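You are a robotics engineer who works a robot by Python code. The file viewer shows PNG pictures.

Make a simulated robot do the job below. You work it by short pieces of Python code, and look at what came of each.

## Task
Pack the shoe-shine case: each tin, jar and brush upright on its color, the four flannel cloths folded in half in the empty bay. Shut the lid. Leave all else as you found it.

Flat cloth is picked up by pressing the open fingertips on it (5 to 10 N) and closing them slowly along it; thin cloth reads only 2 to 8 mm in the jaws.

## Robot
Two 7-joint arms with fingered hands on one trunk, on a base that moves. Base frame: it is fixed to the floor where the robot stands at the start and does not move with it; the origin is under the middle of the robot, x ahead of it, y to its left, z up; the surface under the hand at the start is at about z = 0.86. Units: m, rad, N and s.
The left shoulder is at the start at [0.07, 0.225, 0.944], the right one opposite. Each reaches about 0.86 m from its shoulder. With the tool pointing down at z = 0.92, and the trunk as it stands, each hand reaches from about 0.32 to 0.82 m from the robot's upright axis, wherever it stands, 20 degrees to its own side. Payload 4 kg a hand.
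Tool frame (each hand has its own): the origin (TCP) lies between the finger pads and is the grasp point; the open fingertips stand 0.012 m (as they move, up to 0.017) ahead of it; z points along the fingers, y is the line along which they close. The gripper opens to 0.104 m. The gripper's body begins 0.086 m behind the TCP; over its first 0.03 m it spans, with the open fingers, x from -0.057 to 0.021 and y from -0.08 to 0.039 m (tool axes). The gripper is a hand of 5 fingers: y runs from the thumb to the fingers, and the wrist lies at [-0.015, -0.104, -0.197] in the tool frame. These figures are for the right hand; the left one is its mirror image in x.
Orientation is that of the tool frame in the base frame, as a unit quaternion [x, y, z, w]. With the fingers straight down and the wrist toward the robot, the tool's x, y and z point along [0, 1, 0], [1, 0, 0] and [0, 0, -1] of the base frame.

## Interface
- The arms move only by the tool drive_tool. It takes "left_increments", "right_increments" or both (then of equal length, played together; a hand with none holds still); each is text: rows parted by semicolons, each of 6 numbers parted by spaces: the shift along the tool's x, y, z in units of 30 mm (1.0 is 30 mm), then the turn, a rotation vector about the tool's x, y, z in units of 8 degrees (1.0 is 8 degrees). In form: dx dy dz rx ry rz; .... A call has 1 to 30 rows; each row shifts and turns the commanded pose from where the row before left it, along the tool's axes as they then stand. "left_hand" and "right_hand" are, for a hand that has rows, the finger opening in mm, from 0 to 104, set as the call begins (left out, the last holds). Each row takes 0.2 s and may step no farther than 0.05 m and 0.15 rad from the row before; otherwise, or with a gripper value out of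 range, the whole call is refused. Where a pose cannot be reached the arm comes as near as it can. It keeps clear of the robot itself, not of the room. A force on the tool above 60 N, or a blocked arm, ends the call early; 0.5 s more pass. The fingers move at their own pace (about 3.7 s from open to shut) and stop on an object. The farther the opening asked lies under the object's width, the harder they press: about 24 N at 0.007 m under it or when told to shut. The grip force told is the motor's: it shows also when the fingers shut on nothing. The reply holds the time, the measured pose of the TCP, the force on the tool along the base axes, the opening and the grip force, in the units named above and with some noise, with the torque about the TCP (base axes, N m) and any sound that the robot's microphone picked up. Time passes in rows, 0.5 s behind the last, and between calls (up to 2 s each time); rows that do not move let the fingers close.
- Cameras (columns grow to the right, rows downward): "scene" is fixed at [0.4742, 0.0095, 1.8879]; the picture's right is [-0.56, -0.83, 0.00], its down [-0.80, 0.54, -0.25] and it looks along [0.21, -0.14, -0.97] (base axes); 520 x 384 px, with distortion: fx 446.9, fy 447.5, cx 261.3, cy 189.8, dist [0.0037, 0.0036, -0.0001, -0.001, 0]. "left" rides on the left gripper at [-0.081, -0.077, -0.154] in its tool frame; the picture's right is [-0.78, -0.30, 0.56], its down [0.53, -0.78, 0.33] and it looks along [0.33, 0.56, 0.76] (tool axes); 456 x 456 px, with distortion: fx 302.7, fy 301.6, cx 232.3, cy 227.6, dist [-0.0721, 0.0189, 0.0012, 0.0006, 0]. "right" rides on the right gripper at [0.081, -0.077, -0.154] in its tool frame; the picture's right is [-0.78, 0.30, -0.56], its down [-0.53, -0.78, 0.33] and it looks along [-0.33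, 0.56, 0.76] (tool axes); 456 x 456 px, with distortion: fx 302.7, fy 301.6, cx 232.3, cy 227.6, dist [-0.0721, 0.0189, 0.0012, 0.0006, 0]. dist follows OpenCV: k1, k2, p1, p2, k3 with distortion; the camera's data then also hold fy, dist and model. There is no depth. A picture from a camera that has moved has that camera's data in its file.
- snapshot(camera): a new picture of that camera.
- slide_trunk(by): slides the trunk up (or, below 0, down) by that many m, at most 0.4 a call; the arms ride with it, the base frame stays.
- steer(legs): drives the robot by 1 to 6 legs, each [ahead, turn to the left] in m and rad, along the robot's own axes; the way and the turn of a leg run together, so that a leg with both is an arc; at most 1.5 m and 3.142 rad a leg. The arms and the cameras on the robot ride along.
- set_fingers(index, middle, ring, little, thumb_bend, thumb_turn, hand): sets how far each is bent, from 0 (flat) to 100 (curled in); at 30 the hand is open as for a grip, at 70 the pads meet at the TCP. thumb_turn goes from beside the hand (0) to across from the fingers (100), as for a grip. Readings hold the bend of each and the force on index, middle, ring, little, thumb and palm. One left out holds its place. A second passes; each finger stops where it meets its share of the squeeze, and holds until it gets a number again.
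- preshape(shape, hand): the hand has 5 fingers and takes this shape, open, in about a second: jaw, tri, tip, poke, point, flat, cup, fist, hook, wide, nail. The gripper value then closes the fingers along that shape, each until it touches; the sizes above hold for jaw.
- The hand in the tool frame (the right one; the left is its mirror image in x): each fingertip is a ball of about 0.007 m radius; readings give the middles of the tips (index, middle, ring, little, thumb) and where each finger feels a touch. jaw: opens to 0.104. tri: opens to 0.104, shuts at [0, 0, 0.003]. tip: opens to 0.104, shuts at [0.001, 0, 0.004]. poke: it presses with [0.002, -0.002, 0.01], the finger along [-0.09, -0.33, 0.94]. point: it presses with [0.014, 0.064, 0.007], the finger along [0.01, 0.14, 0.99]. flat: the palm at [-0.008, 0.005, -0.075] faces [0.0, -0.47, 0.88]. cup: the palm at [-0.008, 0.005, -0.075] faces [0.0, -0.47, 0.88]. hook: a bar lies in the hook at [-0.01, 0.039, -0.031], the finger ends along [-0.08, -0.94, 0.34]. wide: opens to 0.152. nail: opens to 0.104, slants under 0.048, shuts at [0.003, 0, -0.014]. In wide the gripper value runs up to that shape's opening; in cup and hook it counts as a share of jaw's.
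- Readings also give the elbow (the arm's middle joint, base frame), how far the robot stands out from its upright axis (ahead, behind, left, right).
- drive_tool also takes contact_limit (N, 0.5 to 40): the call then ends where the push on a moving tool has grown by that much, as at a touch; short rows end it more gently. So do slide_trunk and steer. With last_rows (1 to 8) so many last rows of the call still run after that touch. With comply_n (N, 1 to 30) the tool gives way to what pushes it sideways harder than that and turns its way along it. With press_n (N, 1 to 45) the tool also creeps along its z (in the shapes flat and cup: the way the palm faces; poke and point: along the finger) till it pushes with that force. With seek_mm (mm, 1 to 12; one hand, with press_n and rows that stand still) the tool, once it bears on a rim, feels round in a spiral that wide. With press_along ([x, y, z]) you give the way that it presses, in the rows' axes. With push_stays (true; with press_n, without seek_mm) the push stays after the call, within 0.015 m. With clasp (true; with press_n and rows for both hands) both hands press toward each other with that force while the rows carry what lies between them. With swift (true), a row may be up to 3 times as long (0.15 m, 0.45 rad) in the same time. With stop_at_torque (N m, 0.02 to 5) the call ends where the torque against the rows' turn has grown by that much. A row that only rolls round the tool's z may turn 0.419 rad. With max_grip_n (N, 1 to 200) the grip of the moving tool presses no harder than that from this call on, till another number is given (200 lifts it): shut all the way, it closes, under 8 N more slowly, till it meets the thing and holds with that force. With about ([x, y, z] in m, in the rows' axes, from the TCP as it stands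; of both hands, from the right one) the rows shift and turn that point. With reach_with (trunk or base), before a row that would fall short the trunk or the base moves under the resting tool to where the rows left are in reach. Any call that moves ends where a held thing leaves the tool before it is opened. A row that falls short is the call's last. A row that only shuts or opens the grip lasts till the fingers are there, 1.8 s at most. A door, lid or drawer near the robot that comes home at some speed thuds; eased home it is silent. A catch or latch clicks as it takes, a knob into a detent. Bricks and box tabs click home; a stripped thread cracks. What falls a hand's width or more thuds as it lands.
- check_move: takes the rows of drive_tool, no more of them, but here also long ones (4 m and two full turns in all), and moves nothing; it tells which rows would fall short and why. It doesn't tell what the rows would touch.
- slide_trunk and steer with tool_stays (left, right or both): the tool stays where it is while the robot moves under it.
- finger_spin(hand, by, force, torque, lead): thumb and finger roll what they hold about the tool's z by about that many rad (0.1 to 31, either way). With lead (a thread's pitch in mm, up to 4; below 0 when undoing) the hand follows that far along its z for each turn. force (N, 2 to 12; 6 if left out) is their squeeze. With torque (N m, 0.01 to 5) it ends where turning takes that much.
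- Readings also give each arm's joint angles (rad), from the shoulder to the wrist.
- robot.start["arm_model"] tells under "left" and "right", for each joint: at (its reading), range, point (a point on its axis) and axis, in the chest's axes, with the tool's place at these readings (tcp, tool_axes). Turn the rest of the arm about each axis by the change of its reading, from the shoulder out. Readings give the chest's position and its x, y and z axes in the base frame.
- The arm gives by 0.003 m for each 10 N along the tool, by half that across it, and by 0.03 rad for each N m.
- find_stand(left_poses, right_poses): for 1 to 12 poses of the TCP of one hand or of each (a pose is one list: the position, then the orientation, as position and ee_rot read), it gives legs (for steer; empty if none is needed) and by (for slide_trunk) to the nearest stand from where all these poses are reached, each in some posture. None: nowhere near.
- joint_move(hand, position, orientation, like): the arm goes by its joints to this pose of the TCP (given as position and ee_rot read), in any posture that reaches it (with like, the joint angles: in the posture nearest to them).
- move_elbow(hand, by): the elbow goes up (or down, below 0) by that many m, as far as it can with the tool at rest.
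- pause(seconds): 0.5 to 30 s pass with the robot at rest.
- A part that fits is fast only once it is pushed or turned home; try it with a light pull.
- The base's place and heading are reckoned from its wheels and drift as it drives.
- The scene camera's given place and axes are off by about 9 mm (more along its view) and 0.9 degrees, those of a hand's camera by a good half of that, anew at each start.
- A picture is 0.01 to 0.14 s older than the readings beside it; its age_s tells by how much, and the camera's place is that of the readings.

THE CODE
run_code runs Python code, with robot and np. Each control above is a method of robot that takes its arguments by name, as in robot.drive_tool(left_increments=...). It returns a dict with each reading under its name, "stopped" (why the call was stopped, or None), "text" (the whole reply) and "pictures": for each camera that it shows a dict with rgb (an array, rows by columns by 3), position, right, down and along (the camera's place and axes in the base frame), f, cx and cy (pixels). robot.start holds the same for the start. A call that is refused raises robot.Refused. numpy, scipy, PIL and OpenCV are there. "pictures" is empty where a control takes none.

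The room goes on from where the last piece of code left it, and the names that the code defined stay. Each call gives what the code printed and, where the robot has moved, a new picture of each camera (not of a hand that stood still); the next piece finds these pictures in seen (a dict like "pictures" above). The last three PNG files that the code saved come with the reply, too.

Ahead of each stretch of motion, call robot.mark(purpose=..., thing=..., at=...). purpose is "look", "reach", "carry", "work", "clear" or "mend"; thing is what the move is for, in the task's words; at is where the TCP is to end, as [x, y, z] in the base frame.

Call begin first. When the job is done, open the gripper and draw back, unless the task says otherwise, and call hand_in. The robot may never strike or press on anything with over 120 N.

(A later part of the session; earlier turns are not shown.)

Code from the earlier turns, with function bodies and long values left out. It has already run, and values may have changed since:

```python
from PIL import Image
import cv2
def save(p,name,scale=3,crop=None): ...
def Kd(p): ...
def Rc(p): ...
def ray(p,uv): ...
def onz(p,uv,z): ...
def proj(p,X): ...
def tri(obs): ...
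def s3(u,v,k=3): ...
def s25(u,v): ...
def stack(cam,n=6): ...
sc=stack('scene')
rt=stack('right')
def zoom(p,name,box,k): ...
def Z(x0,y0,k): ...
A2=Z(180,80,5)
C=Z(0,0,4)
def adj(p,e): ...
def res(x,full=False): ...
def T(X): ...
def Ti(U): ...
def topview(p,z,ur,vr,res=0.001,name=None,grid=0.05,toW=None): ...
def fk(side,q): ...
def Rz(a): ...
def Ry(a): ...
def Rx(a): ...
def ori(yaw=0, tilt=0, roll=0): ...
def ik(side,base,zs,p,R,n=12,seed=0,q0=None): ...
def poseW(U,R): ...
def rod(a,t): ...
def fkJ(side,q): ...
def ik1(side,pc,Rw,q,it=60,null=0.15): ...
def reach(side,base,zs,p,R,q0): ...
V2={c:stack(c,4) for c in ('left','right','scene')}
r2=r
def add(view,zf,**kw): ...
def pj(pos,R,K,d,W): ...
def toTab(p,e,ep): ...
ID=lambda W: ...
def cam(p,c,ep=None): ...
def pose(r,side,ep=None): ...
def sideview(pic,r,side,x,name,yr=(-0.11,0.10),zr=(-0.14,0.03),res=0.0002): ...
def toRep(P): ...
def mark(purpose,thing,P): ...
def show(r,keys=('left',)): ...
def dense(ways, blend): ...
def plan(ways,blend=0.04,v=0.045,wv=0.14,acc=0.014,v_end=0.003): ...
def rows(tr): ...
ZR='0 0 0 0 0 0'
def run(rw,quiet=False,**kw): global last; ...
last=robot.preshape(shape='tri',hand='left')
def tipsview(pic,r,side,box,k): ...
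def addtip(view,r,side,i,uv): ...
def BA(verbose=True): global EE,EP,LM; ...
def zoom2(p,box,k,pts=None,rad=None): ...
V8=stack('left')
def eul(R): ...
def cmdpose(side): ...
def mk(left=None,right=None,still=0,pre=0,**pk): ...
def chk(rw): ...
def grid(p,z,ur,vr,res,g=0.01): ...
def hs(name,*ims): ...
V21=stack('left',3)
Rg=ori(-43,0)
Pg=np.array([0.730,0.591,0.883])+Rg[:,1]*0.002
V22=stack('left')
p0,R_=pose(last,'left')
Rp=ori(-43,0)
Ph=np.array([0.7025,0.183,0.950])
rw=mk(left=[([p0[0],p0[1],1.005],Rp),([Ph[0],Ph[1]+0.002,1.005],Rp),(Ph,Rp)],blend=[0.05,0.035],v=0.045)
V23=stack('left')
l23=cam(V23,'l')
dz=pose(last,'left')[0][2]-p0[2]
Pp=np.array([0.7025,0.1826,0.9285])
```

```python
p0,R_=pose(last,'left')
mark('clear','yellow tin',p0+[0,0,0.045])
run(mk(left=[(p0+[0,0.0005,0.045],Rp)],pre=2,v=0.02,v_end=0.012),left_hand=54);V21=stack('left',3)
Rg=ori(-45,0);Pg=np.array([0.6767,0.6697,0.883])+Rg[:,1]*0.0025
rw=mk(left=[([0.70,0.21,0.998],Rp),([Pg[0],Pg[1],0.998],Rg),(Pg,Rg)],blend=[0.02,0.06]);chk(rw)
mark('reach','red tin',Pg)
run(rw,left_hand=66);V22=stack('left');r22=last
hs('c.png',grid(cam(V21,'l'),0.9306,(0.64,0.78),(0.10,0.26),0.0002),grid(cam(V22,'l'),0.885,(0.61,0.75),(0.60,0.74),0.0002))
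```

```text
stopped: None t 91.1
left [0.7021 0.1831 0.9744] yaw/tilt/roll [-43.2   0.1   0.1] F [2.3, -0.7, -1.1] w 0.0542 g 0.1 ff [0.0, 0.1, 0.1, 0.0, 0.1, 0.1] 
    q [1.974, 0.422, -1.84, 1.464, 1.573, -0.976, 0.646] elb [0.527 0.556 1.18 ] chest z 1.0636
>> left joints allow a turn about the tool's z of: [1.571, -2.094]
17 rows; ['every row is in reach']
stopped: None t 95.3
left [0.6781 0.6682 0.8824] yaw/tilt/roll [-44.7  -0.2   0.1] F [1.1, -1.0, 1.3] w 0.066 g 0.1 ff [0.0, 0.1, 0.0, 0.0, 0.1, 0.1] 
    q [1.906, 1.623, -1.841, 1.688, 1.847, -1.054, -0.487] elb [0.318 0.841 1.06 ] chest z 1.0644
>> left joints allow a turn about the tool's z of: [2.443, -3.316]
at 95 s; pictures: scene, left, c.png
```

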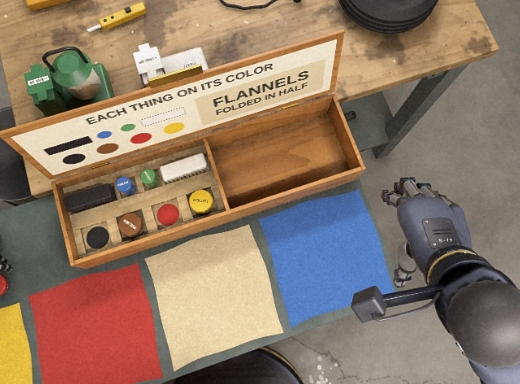

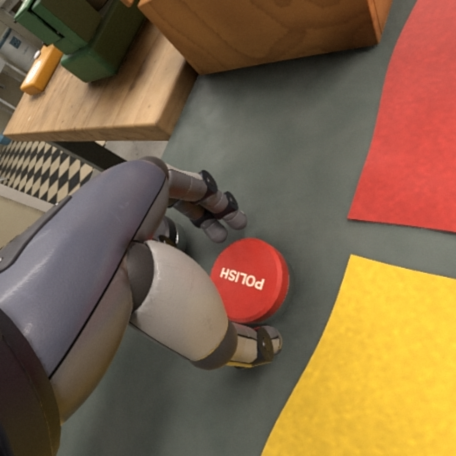

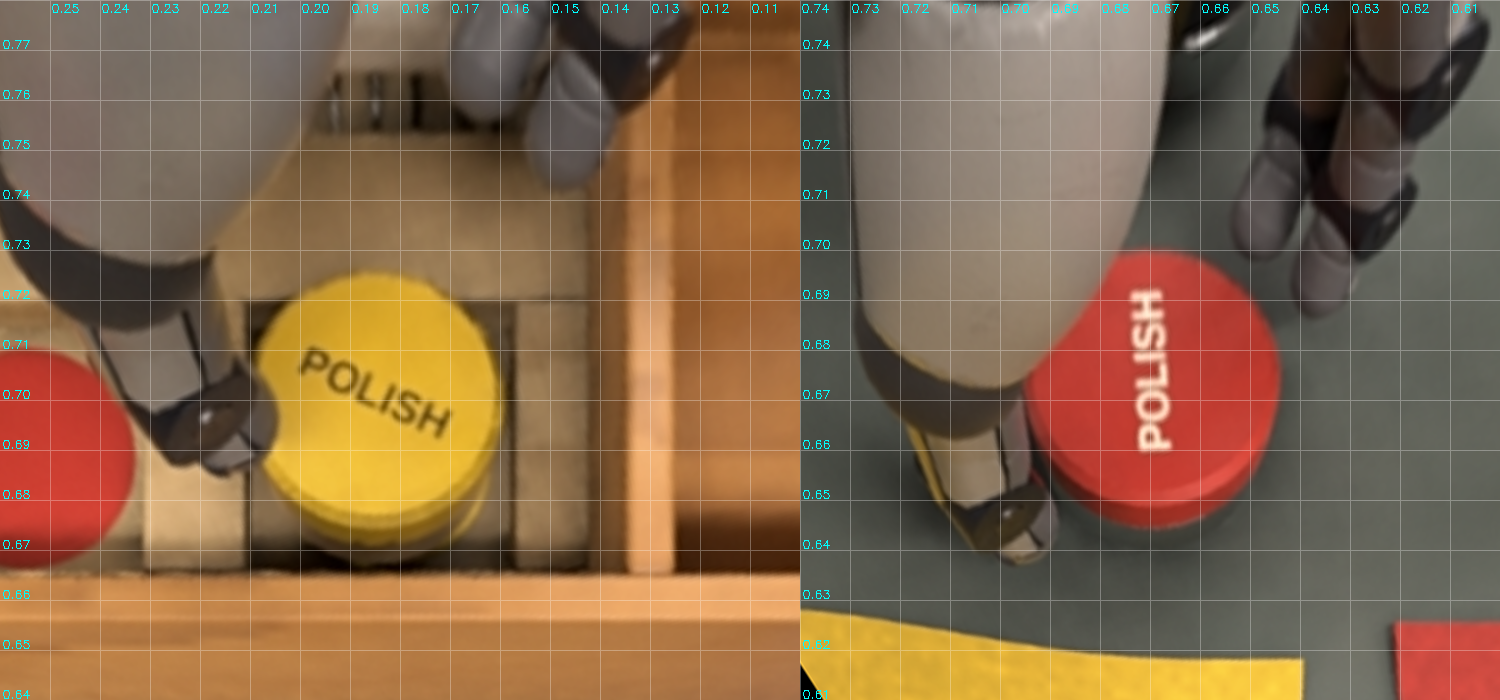

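```python
run({'left':[ZR]},left_hand=0,max_grip_n=10);print(last['left_fingertips'],last['left_bend'])
assert 0.04<last['left_gripper_width']<0.056
p0,R_=pose(last,'left');Rp=ori(-47,0);Ph=np.array([0.7005,0.2638,0.950])+Rp[:,1]*0.0028
rw=mk(left=[([p0[0],p0[1],1.005],Rg),([Ph[0],Ph[1]+0.002,1.005],Rp),(Ph,Rp)],blend=[0.07,0.035],v=0.045);chk(rw)
mark('carry','red tin',[Ph[0],Ph[1],0.9285])
run(rw);V23=stack('left');r23=last;l23=cam(V23,'l');dz=pose(last,'left')[0][2]-p0[2];print(last['left_fingertips'])
hs('c.png',grid(l23,0.9157,(0.64,0.78),(0.18,0.34),0.0002),grid(l23,0.885+dz,(0.64,0.78),(0.18,0.34),0.0002))
```

```text
stopped: None t 97.2
left [0.6783 0.6682 0.8822] yaw/tilt/roll [-45.2  -0.1   0. ] F [0.8, -0.4, 1.4] w 0.0437 g 10.0 ff [5.1, 5.1, 0.0, 0.0, 10.0, 0.1] 
    q [1.906, 1.621, -1.843, 1.682, 1.854, -1.056, -0.499] elb [0.319 0.842 1.06 ] chest z 1.0644
>> left_touch: [[-0.0074, 0.0211, 0.0044], [0.0066, 0.021, 0.0037], -, -, [-0.0011, -0.0287, 0.003]]
>> left joints allow a turn about the tool's z of: [2.443, -3.316]
[[-0.0093, 0.0261, 0.0042], [0.0081, 0.0252, 0.0033], [0.0254, -0.0069, -0.0612], [0.0362, -0.0078, -0.0673], [0.0, -0.0343, 0.0026]] [55.0, 56.0, 99.0, 100.0, 53.0, 100.0]
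16 rows; ['every row is in reach']
stopped: None t 100.9
left [0.7033 0.2618 0.9504] yaw/tilt/roll [-47.1   0.1   0.2] F [-0.4, -0.5, 2.4] w 0.0427 g 10.0 ff [5.5, 4.9, 0.0, 0.0, 10.1, 0.0] 
    q [1.883, 0.675, -1.756, 1.639, 1.517, -0.984, 0.503] elb [0.522 0.635 1.143] chest z 1.0636
>> left_touch: [[-0.0082, 0.0215, 0.0038], [0.0071, 0.0212, 0.0037], -, -, [-0.0005, -0.0291, 0.0031]]
>> left joints allow a turn about the tool's z of: [1.92, -2.618]
[[-0.0093, 0.0261, 0.0042], [0.0081, 0.0252, 0.0033], [0.0256, -0.0048, -0.0649], [0.0377, -0.0066, -0.0704], [0.0, -0.0343, 0.0026]]
at 101 s; pictures: scene, left, c.png
```

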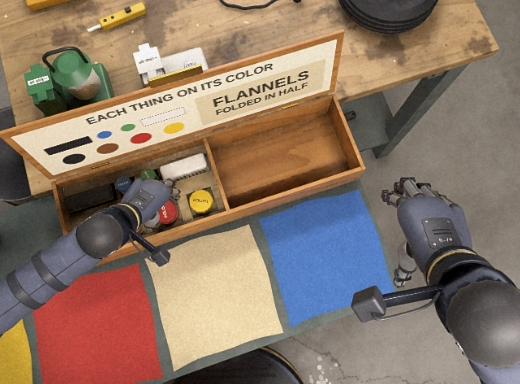

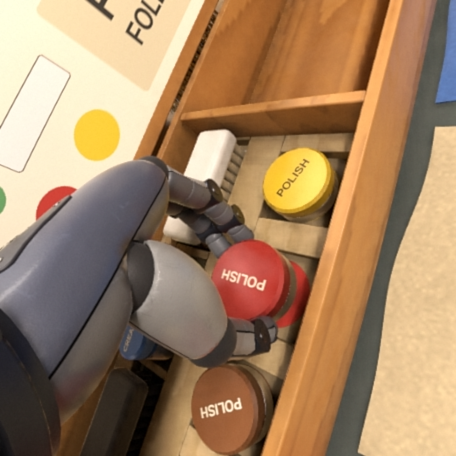

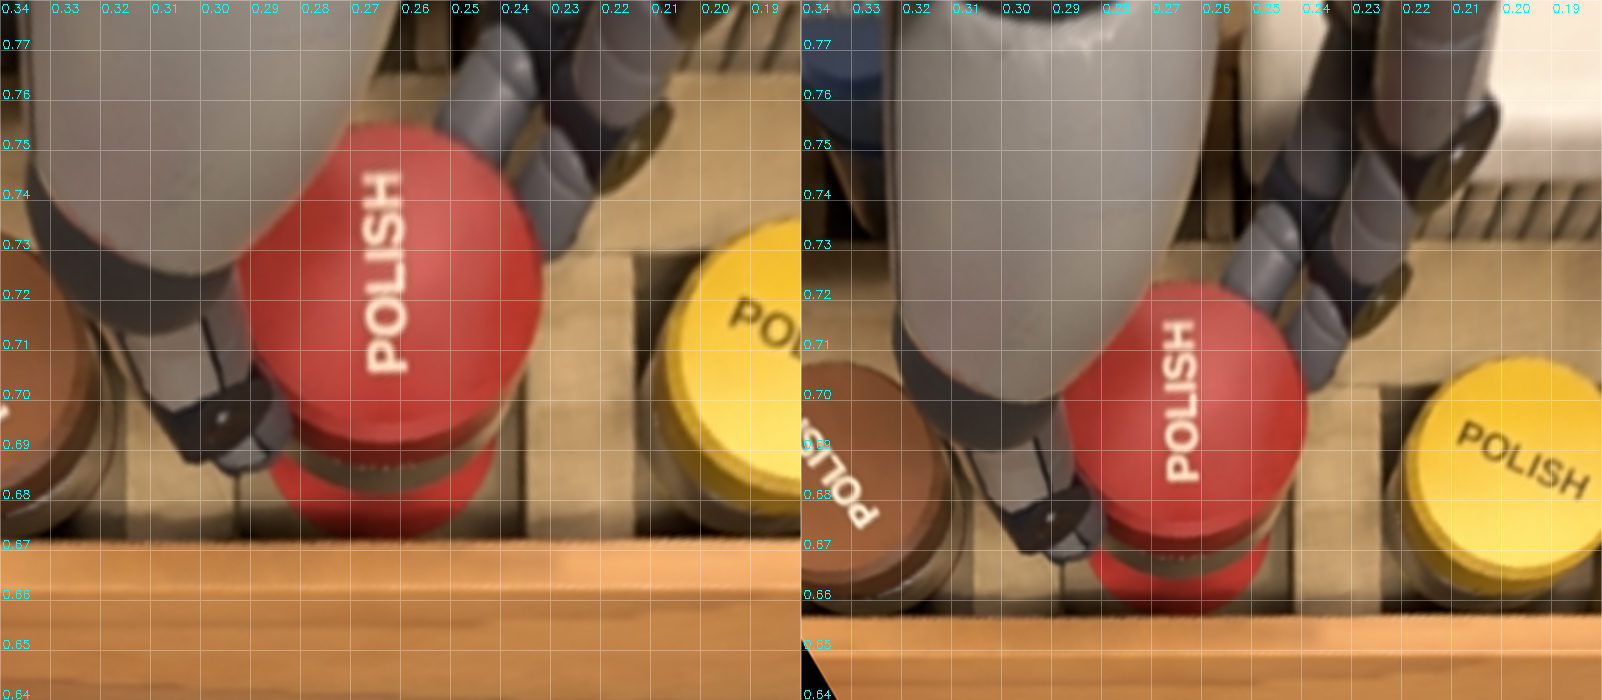

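```python
Pp=np.array([0.7033,0.2618,0.9277])
run(mk(left=[(Pp,Rp)],v=0.005),contact_limit=6)
p0,R_=pose(last,'left');assert p0[2]<0.9305
mark('clear','red tin',p0+[0,0,0.045])
run(mk(left=[(p0+[0,0,0.045],Rp)],pre=2,v=0.02,v_end=0.012),left_hand=55);V21=stack('left',3)
Rg=ori(-35,0);Pg=np.array([0.7788,0.6692,0.8835])+Rg[:,1]*0.0025
rw=mk(left=[([0.705,0.29,0.998],Rp),([0.73,0.55,1.0],ori(-40,0)),([Pg[0],Pg[1],0.985],Rg),(Pg,Rg)],blend=[0.02,0.06,0.055]);chk(rw)
mark('reach','black tin',Pg)
run(rw,left_hand=66);V22=stack('left');r22=last
hs('c.png',grid(cam(V21,'l'),0.9306,(0.64,0.78),(0.18,0.34),0.0002),grid(cam(V22,'l'),0.885,(0.71,0.85),(0.60,0.74),0.0002))
```

```text
stopped: None t 102.9
left [0.7031 0.2616 0.9286] yaw/tilt/roll [-47.1   0.1   0.1] F [1.8, 0.4, 0.7] w 0.0425 g 10.1 ff [6.3, 5.2, 0.0, 0.1, 10.2, 0.0] 
    q [1.855, 0.679, -1.782, 1.655, 1.475, -0.942, 0.527] elb [0.523 0.635 1.136] chest z 1.0646
>> left_touch: [[-0.0095, 0.0214, 0.0039], [0.007, 0.0206, 0.0046], -, -, [-0.0004, -0.0287, 0.0025]]
>> left joints allow a turn about the tool's z of: [1.92, -2.618]
stopped: None t 105.0
left [0.7033 0.2615 0.9733] yaw/tilt/roll [-47.1   0.1   0.2] F [1.1, -1.1, 0.3] w 0.0545 g 0.0 ff [0.1, 0.1, 0.1, 0.1, 0.0, 0.0] 
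    q [1.93, 0.665, -1.756, 1.616, 1.567, -1.011, 0.48] elb [0.519 0.632 1.156] chest z 1.0641
>> left joints allow a turn about the tool's z of: [1.745, -2.618]
15 rows; ['every row is in reach']
stopped: None t 108.7
left [0.7809 0.6678 0.8832] yaw/tilt/roll [-35.3   0.1  -0. ] F [0.5, -0.8, 2.6] w 0.0646 g 0.0 ff [0.1, 0.0, 0.0, 0.0, 0.0, 0.0] 
    q [1.77, 1.342, -1.766, 1.319, 1.868, -0.977, -0.424] elb [0.4   0.803 1.077] chest z 1.0617
>> left joints allow a turn about the tool's z of: [1.047, -2.967]
at 109 s; pictures: scene, left, c.png
```

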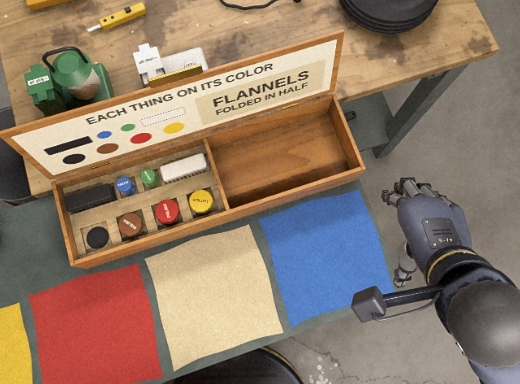

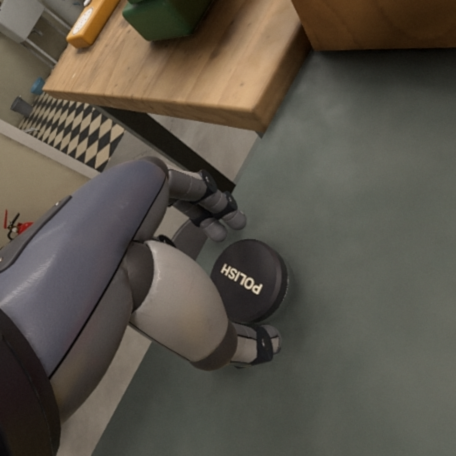

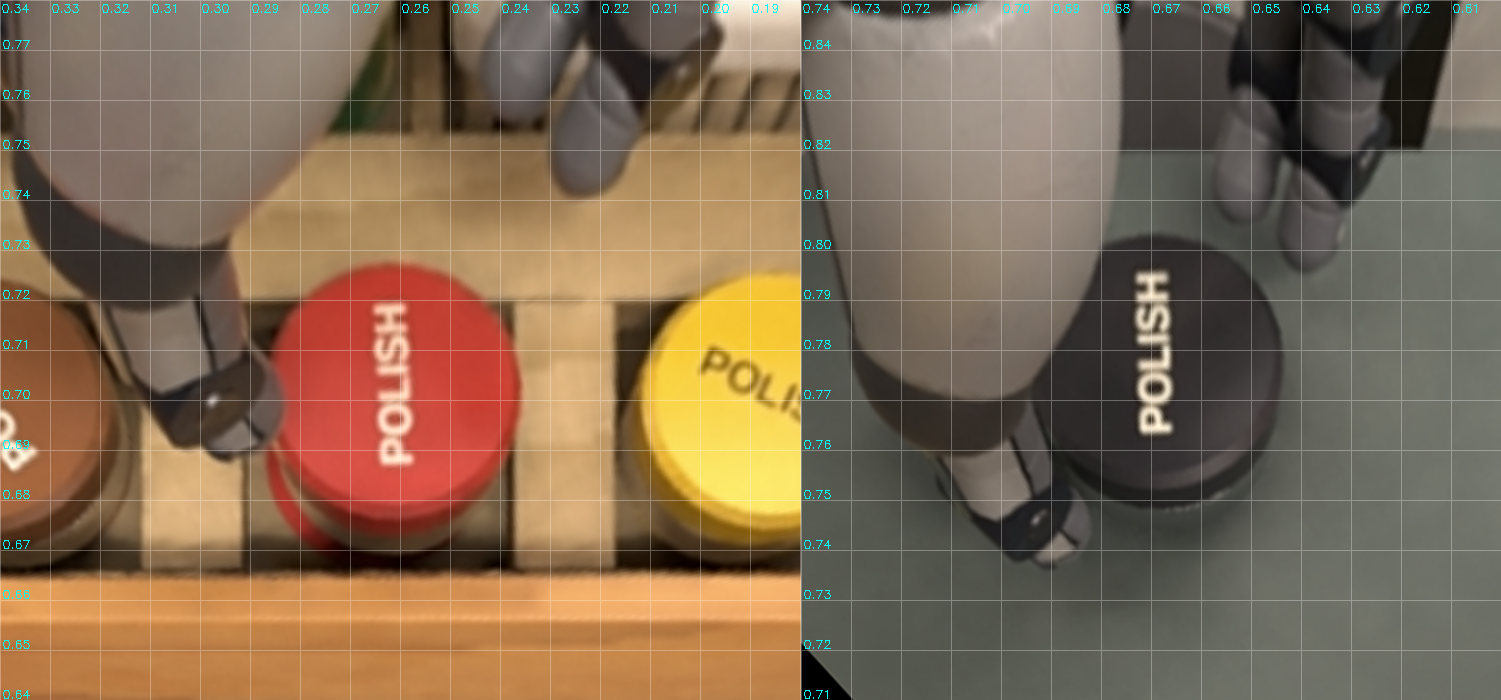

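```python
run({'left':[ZR]},left_hand=0,max_grip_n=10);print(last['left_fingertips'],last['left_bend'])
assert 0.04<last['left_gripper_width']<0.056
p0,R_=pose(last,'left');Rp=ori(-47,0);Ph=np.array([0.7005,0.4238,0.952])+Rp[:,1]*0.003
rw=mk(left=[([p0[0]-0.01,p0[1],1.005],Rg),([Ph[0],Ph[1],1.005],Rp),(Ph,Rp)],blend=[0.07,0.03],v=0.045);chk(rw)
mark('carry','black tin',[Ph[0],Ph[1],0.9285])
run(rw);V23=stack('left');r23=last;l23=cam(V23,'l');dz=pose(last,'left')[0][2]-p0[2];print(last['left_fingertips'])
hs('c.png',grid(l23,0.9157,(0.64,0.78),(0.34,0.50),0.0002),grid(l23,0.885+dz,(0.64,0.78),(0.34,0.50),0.0002))
```

```text
stopped: None t 110.4
left [0.781  0.6676 0.8831] yaw/tilt/roll [-35.3   0.1  -0. ] F [0.6, -1.1, 2.5] w 0.0444 g 9.8 ff [4.6, 4.5, 0.0, 0.0, 8.9, 0.0] 
    q [1.77, 1.342, -1.766, 1.319, 1.868, -0.977, -0.424] elb [0.4   0.803 1.077] chest z 1.0617
>> left_touch: [[-0.007, 0.0221, 0.0042], [0.0069, 0.0234, 0.0041], -, -, [-0.001, -0.0271, 0.0026]]
>> left joints allow a turn about the tool's z of: [1.047, -2.967]
[[-0.0087, 0.0267, 0.0045], [0.009, 0.0281, 0.0046], [0.0246, -0.0068, -0.06], [0.0362, -0.0066, -0.0664], [-0.0006, -0.0327, 0.0027]] [55.0, 54.0, 98.0, 99.0, 52.0, 100.0]
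13 rows; ['every row is in reach']
stopped: None t 113.5
left [0.703  0.4212 0.9523] yaw/tilt/roll [-47.1  -0.4  -0. ] F [-0.3, 0.2, 2.8] w 0.0439 g 10.0 ff [4.4, 4.6, 0.0, 0.0, 9.3, 0.1] 
    q [1.901, 1.096, -1.73, 1.785, 1.634, -1.037, 0.185] elb [0.455 0.752 1.116] chest z 1.0644
>> left_touch: [[-0.0073, 0.0219, 0.004], [0.007, 0.0233, 0.0037], -, -, [0.0015, -0.0278, 0.0034]]
>> left joints allow a turn about the tool's z of: [2.618, -3.142]
[[-0.0087, 0.0267, 0.0045], [0.009, 0.0281, 0.0046], [0.0257, -0.0047, -0.0655], [0.0366, -0.0061, -0.07], [-0.0006, -0.0327, 0.0027]]
at 113 s; pictures: scene, left, c.png
```

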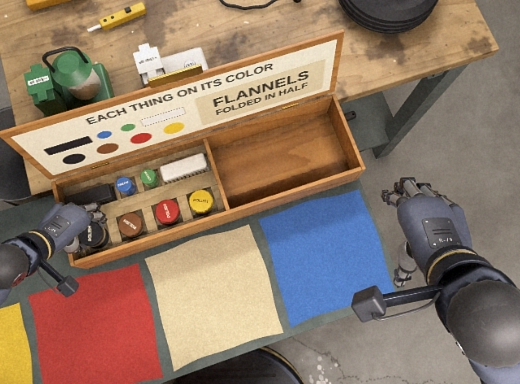

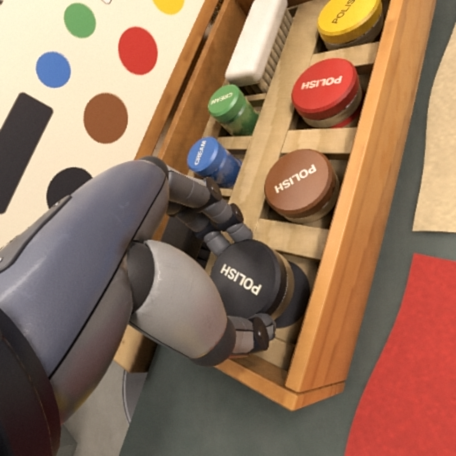

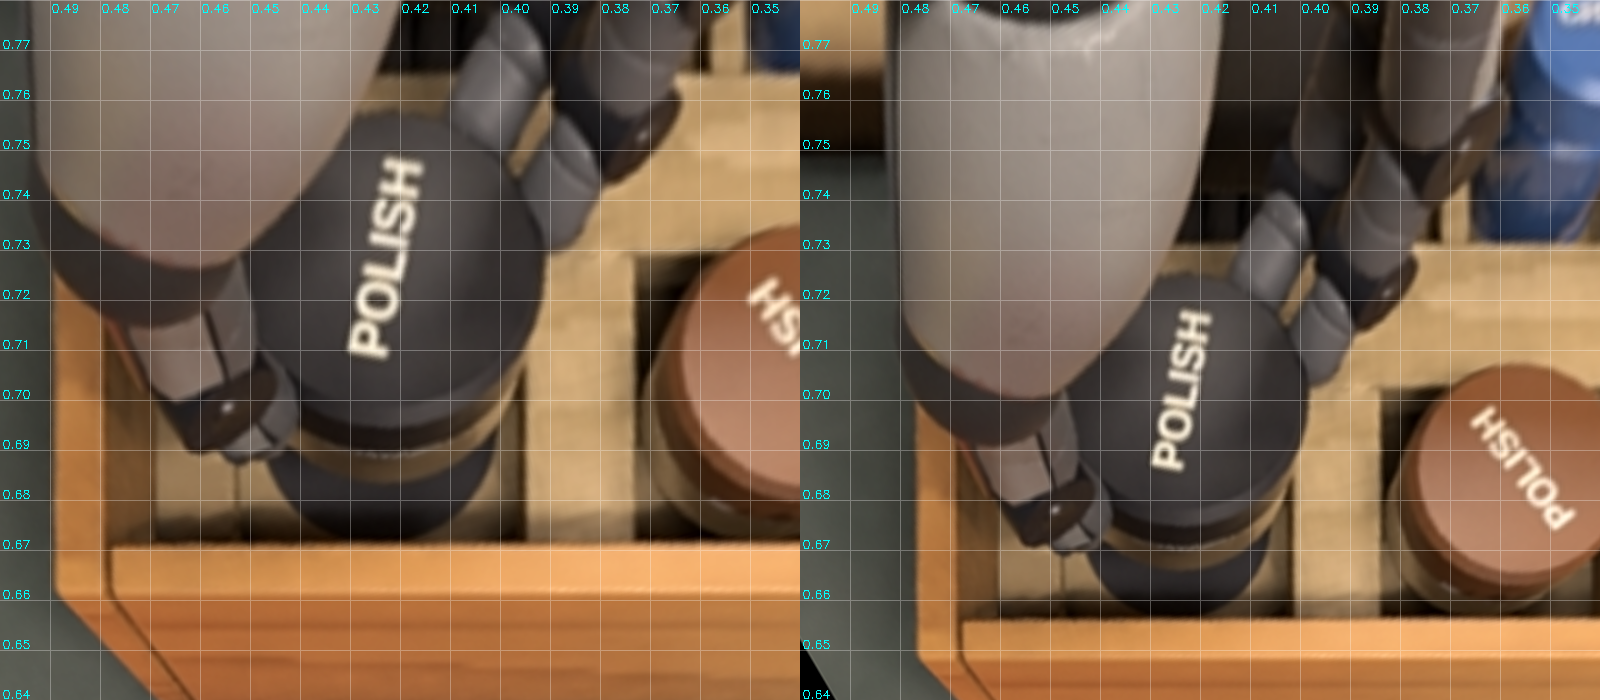

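```python
Pp=np.array([0.7023,0.4218,0.9281])
run(mk(left=[(Pp,Rp)],v=0.005),contact_limit=6)
p0,R_=pose(last,'left');assert p0[2]<0.9305
mark('clear','black tin',p0+[0,0,0.07])
run(mk(left=[(p0+[0,0,0.07],Rp)],pre=2,v=0.025,v_end=0.008),left_hand=55);V24=stack('left',4);r24=last;S24=stack('scene')
zoom(V24,'a.png',(130,0,456,456),3)
topview(cam(S24,'s',0),0.8615,(0.34,0.88),(-0.22,0.70),0.0006,'b.png',0.05,ID)
```

```text
stopped: None t 114.8
left [0.7034 0.4217 0.9289] yaw/tilt/roll [-46.9  -0.2   0.1] F [0.5, 0.5, 1.1] w 0.0439 g 9.6 ff [4.5, 4.7, 0.0, 0.0, 9.6, 0.0] 
    q [1.89, 1.103, -1.787, 1.801, 1.609, -0.974, 0.194] elb [0.454 0.753 1.113] chest z 1.0643
>> left_touch: [[-0.0061, 0.0216, 0.0053], [0.0061, 0.0226, 0.0046], -, -, [0.0014, -0.028, 0.0027]]
>> left joints allow a turn about the tool's z of: [2.793, -3.142]
stopped: None t 117.4
left [0.7037 0.4218 0.9995] yaw/tilt/roll [-46.9  -0.2   0.1] F [1.3, -0.4, 0.2] w 0.0552 g 0.0 ff [0.1, 0.0, 0.0, 0.0, 0.0, 0.0] 
    q [1.977, 1.066, -1.695, 1.733, 1.703, -1.134, 0.162] elb [0.456 0.747 1.132] chest z 1.0643
>> left joints allow a turn about the tool's z of: [1.745, -2.967]
at 117 s; pictures: scene, left, a.png, b.png
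```

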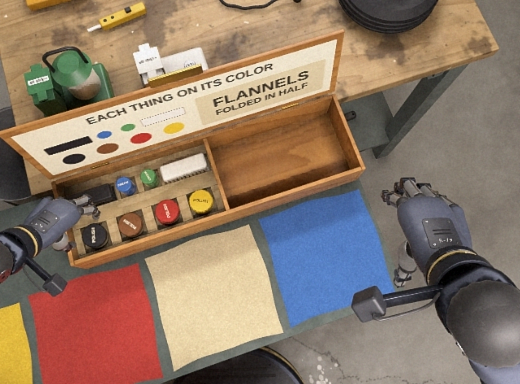

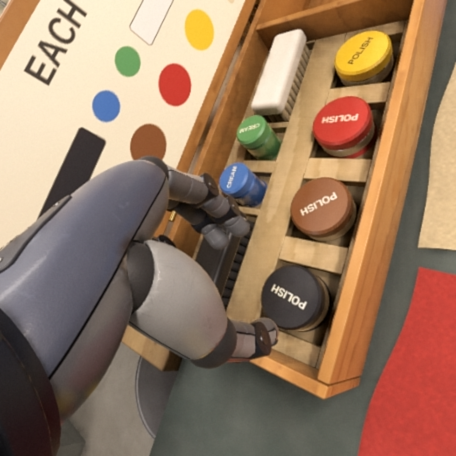

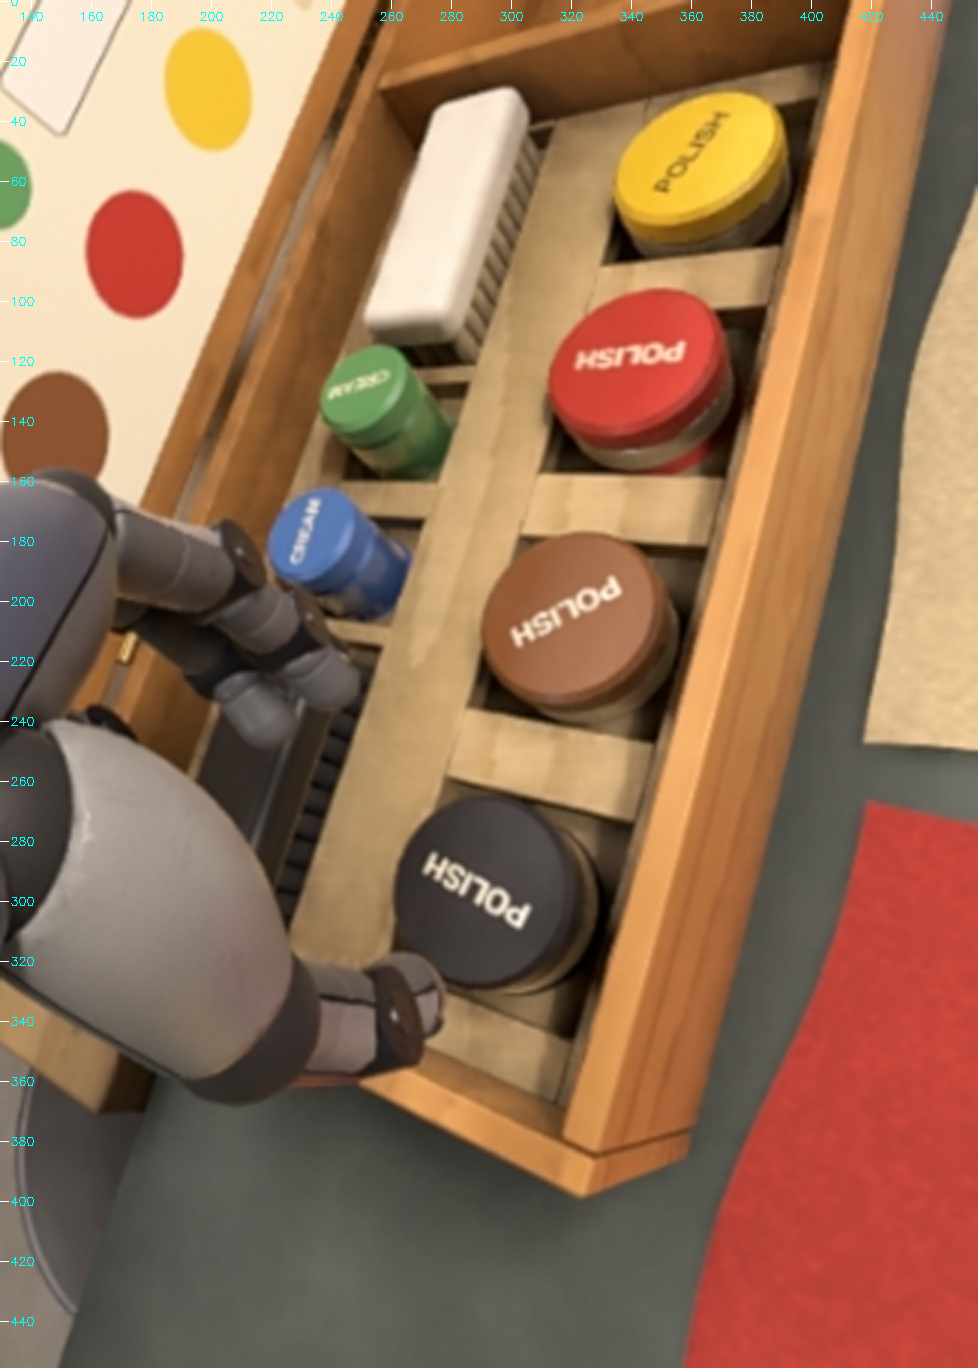

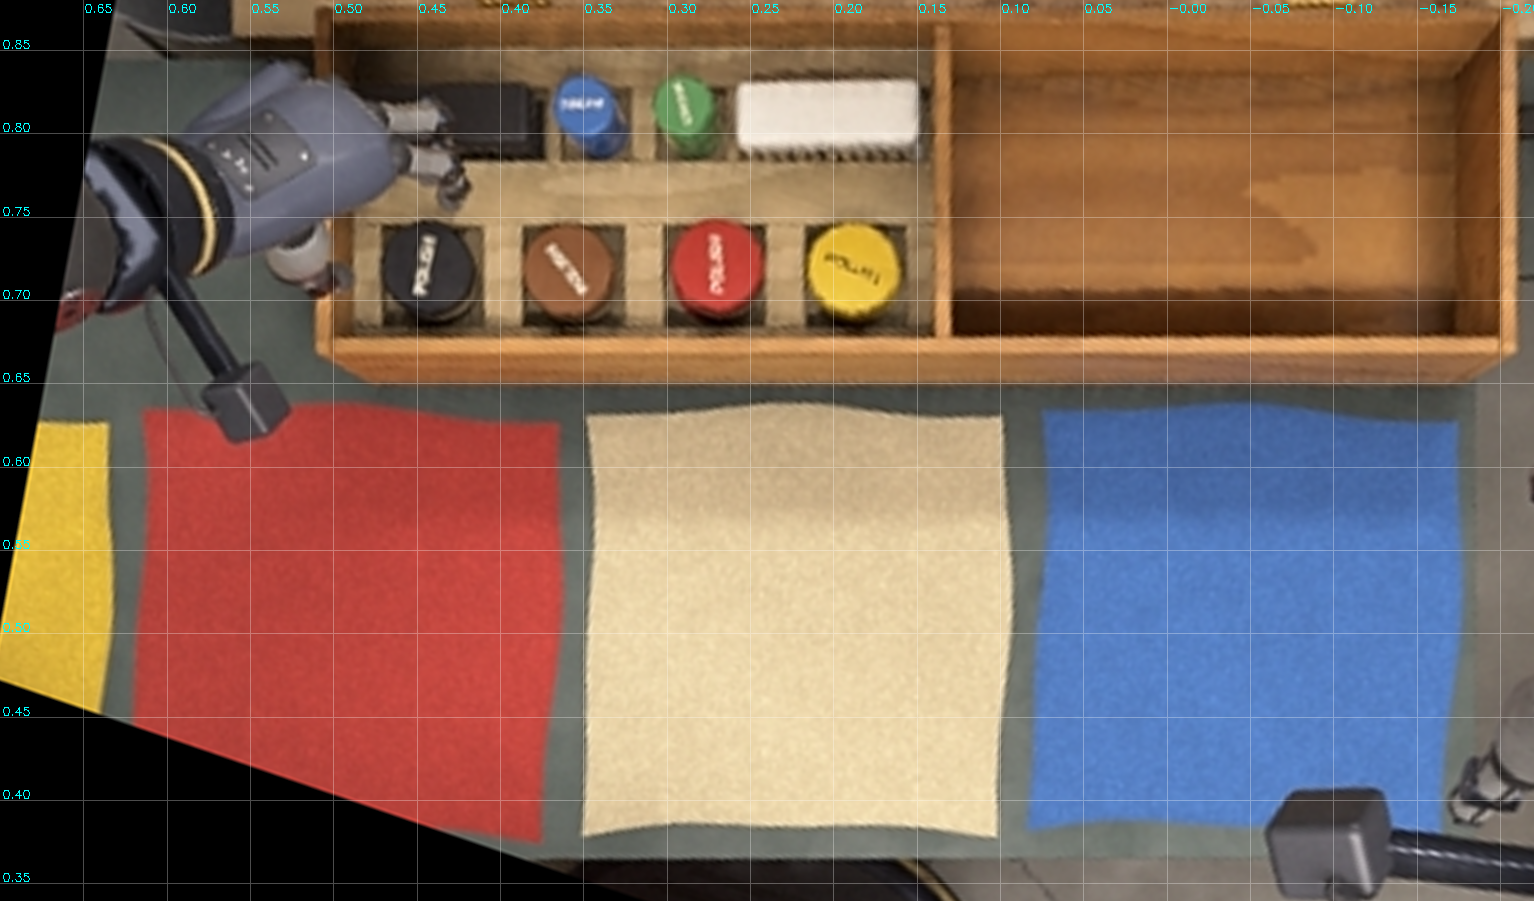

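```python
l24=cam(V24,'l');s24=cam(S24,'s',0)
Image.fromarray(np.vstack([grid(l24,0.9306,(0.66,0.74),(0.14,0.47),0.00022),grid(cam(V23,'l'),0.9306,(0.66,0.74),(0.14,0.47),0.00022),grid(s24,0.9306,(0.66,0.74),(0.14,0.47),0.00022)])).save('a.png')
im=grid(cam(V8,'l'),0.8615,(0.60,0.66),(0.62,0.90),0.0002,0.01);im2=grid(l24,0.8615,(0.60,0.66),(0.34,0.62),0.0002,0.01)
w=min(im.shape[1],im2.shape[1]);Image.fromarray(cv2.resize(np.vstack([im[:,:w],im2[:,:w]]),None,fx=1,fy=2)).save('b.png')
p,R=pose(r2,'right');s2=cam(V2['scene'],'s',0);ZC=Z(340,160,6)
for uv in [(72,875),(140,975),(270,925),(225,760),(85,800),(280,860)]:
    print(uv,(R.T@(onz(s2,ZC(*uv),p[2]+0.162)-p)))
print('bay floor',tri([(cam(rt,'r',0),C(476,392)),(cam(V2['right'],'r',2),Z(0,40,4)(135,340))]),tri([(cam(rt,'r',0),C(665,762)),(cam(V2['right'],'r',2),Z(0,40,4)(467,575)),(cam(sc,'s',0),A2(541,360))]))
```

```text
(72, 875) [ 0.0972 -0.0886 -0.1618]
(140, 975) [ 0.0877 -0.1041 -0.1617]
(270, 925) [ 0.0664 -0.0972 -0.1618]
(225, 760) [ 0.0712 -0.0715 -0.1618]
(85, 800) [ 0.0942 -0.0771 -0.1618]
(280, 860) [ 0.0639 -0.0873 -0.1618]
bay floor (array([0.8152, 0.1234, 0.8871]), [0.001, 0.001]) (array([ 0.7685, -0.0479,  0.8594]), [0.0007, 0.0001, 0.0007])
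at 117 s; pictures: a.png, b.png
```

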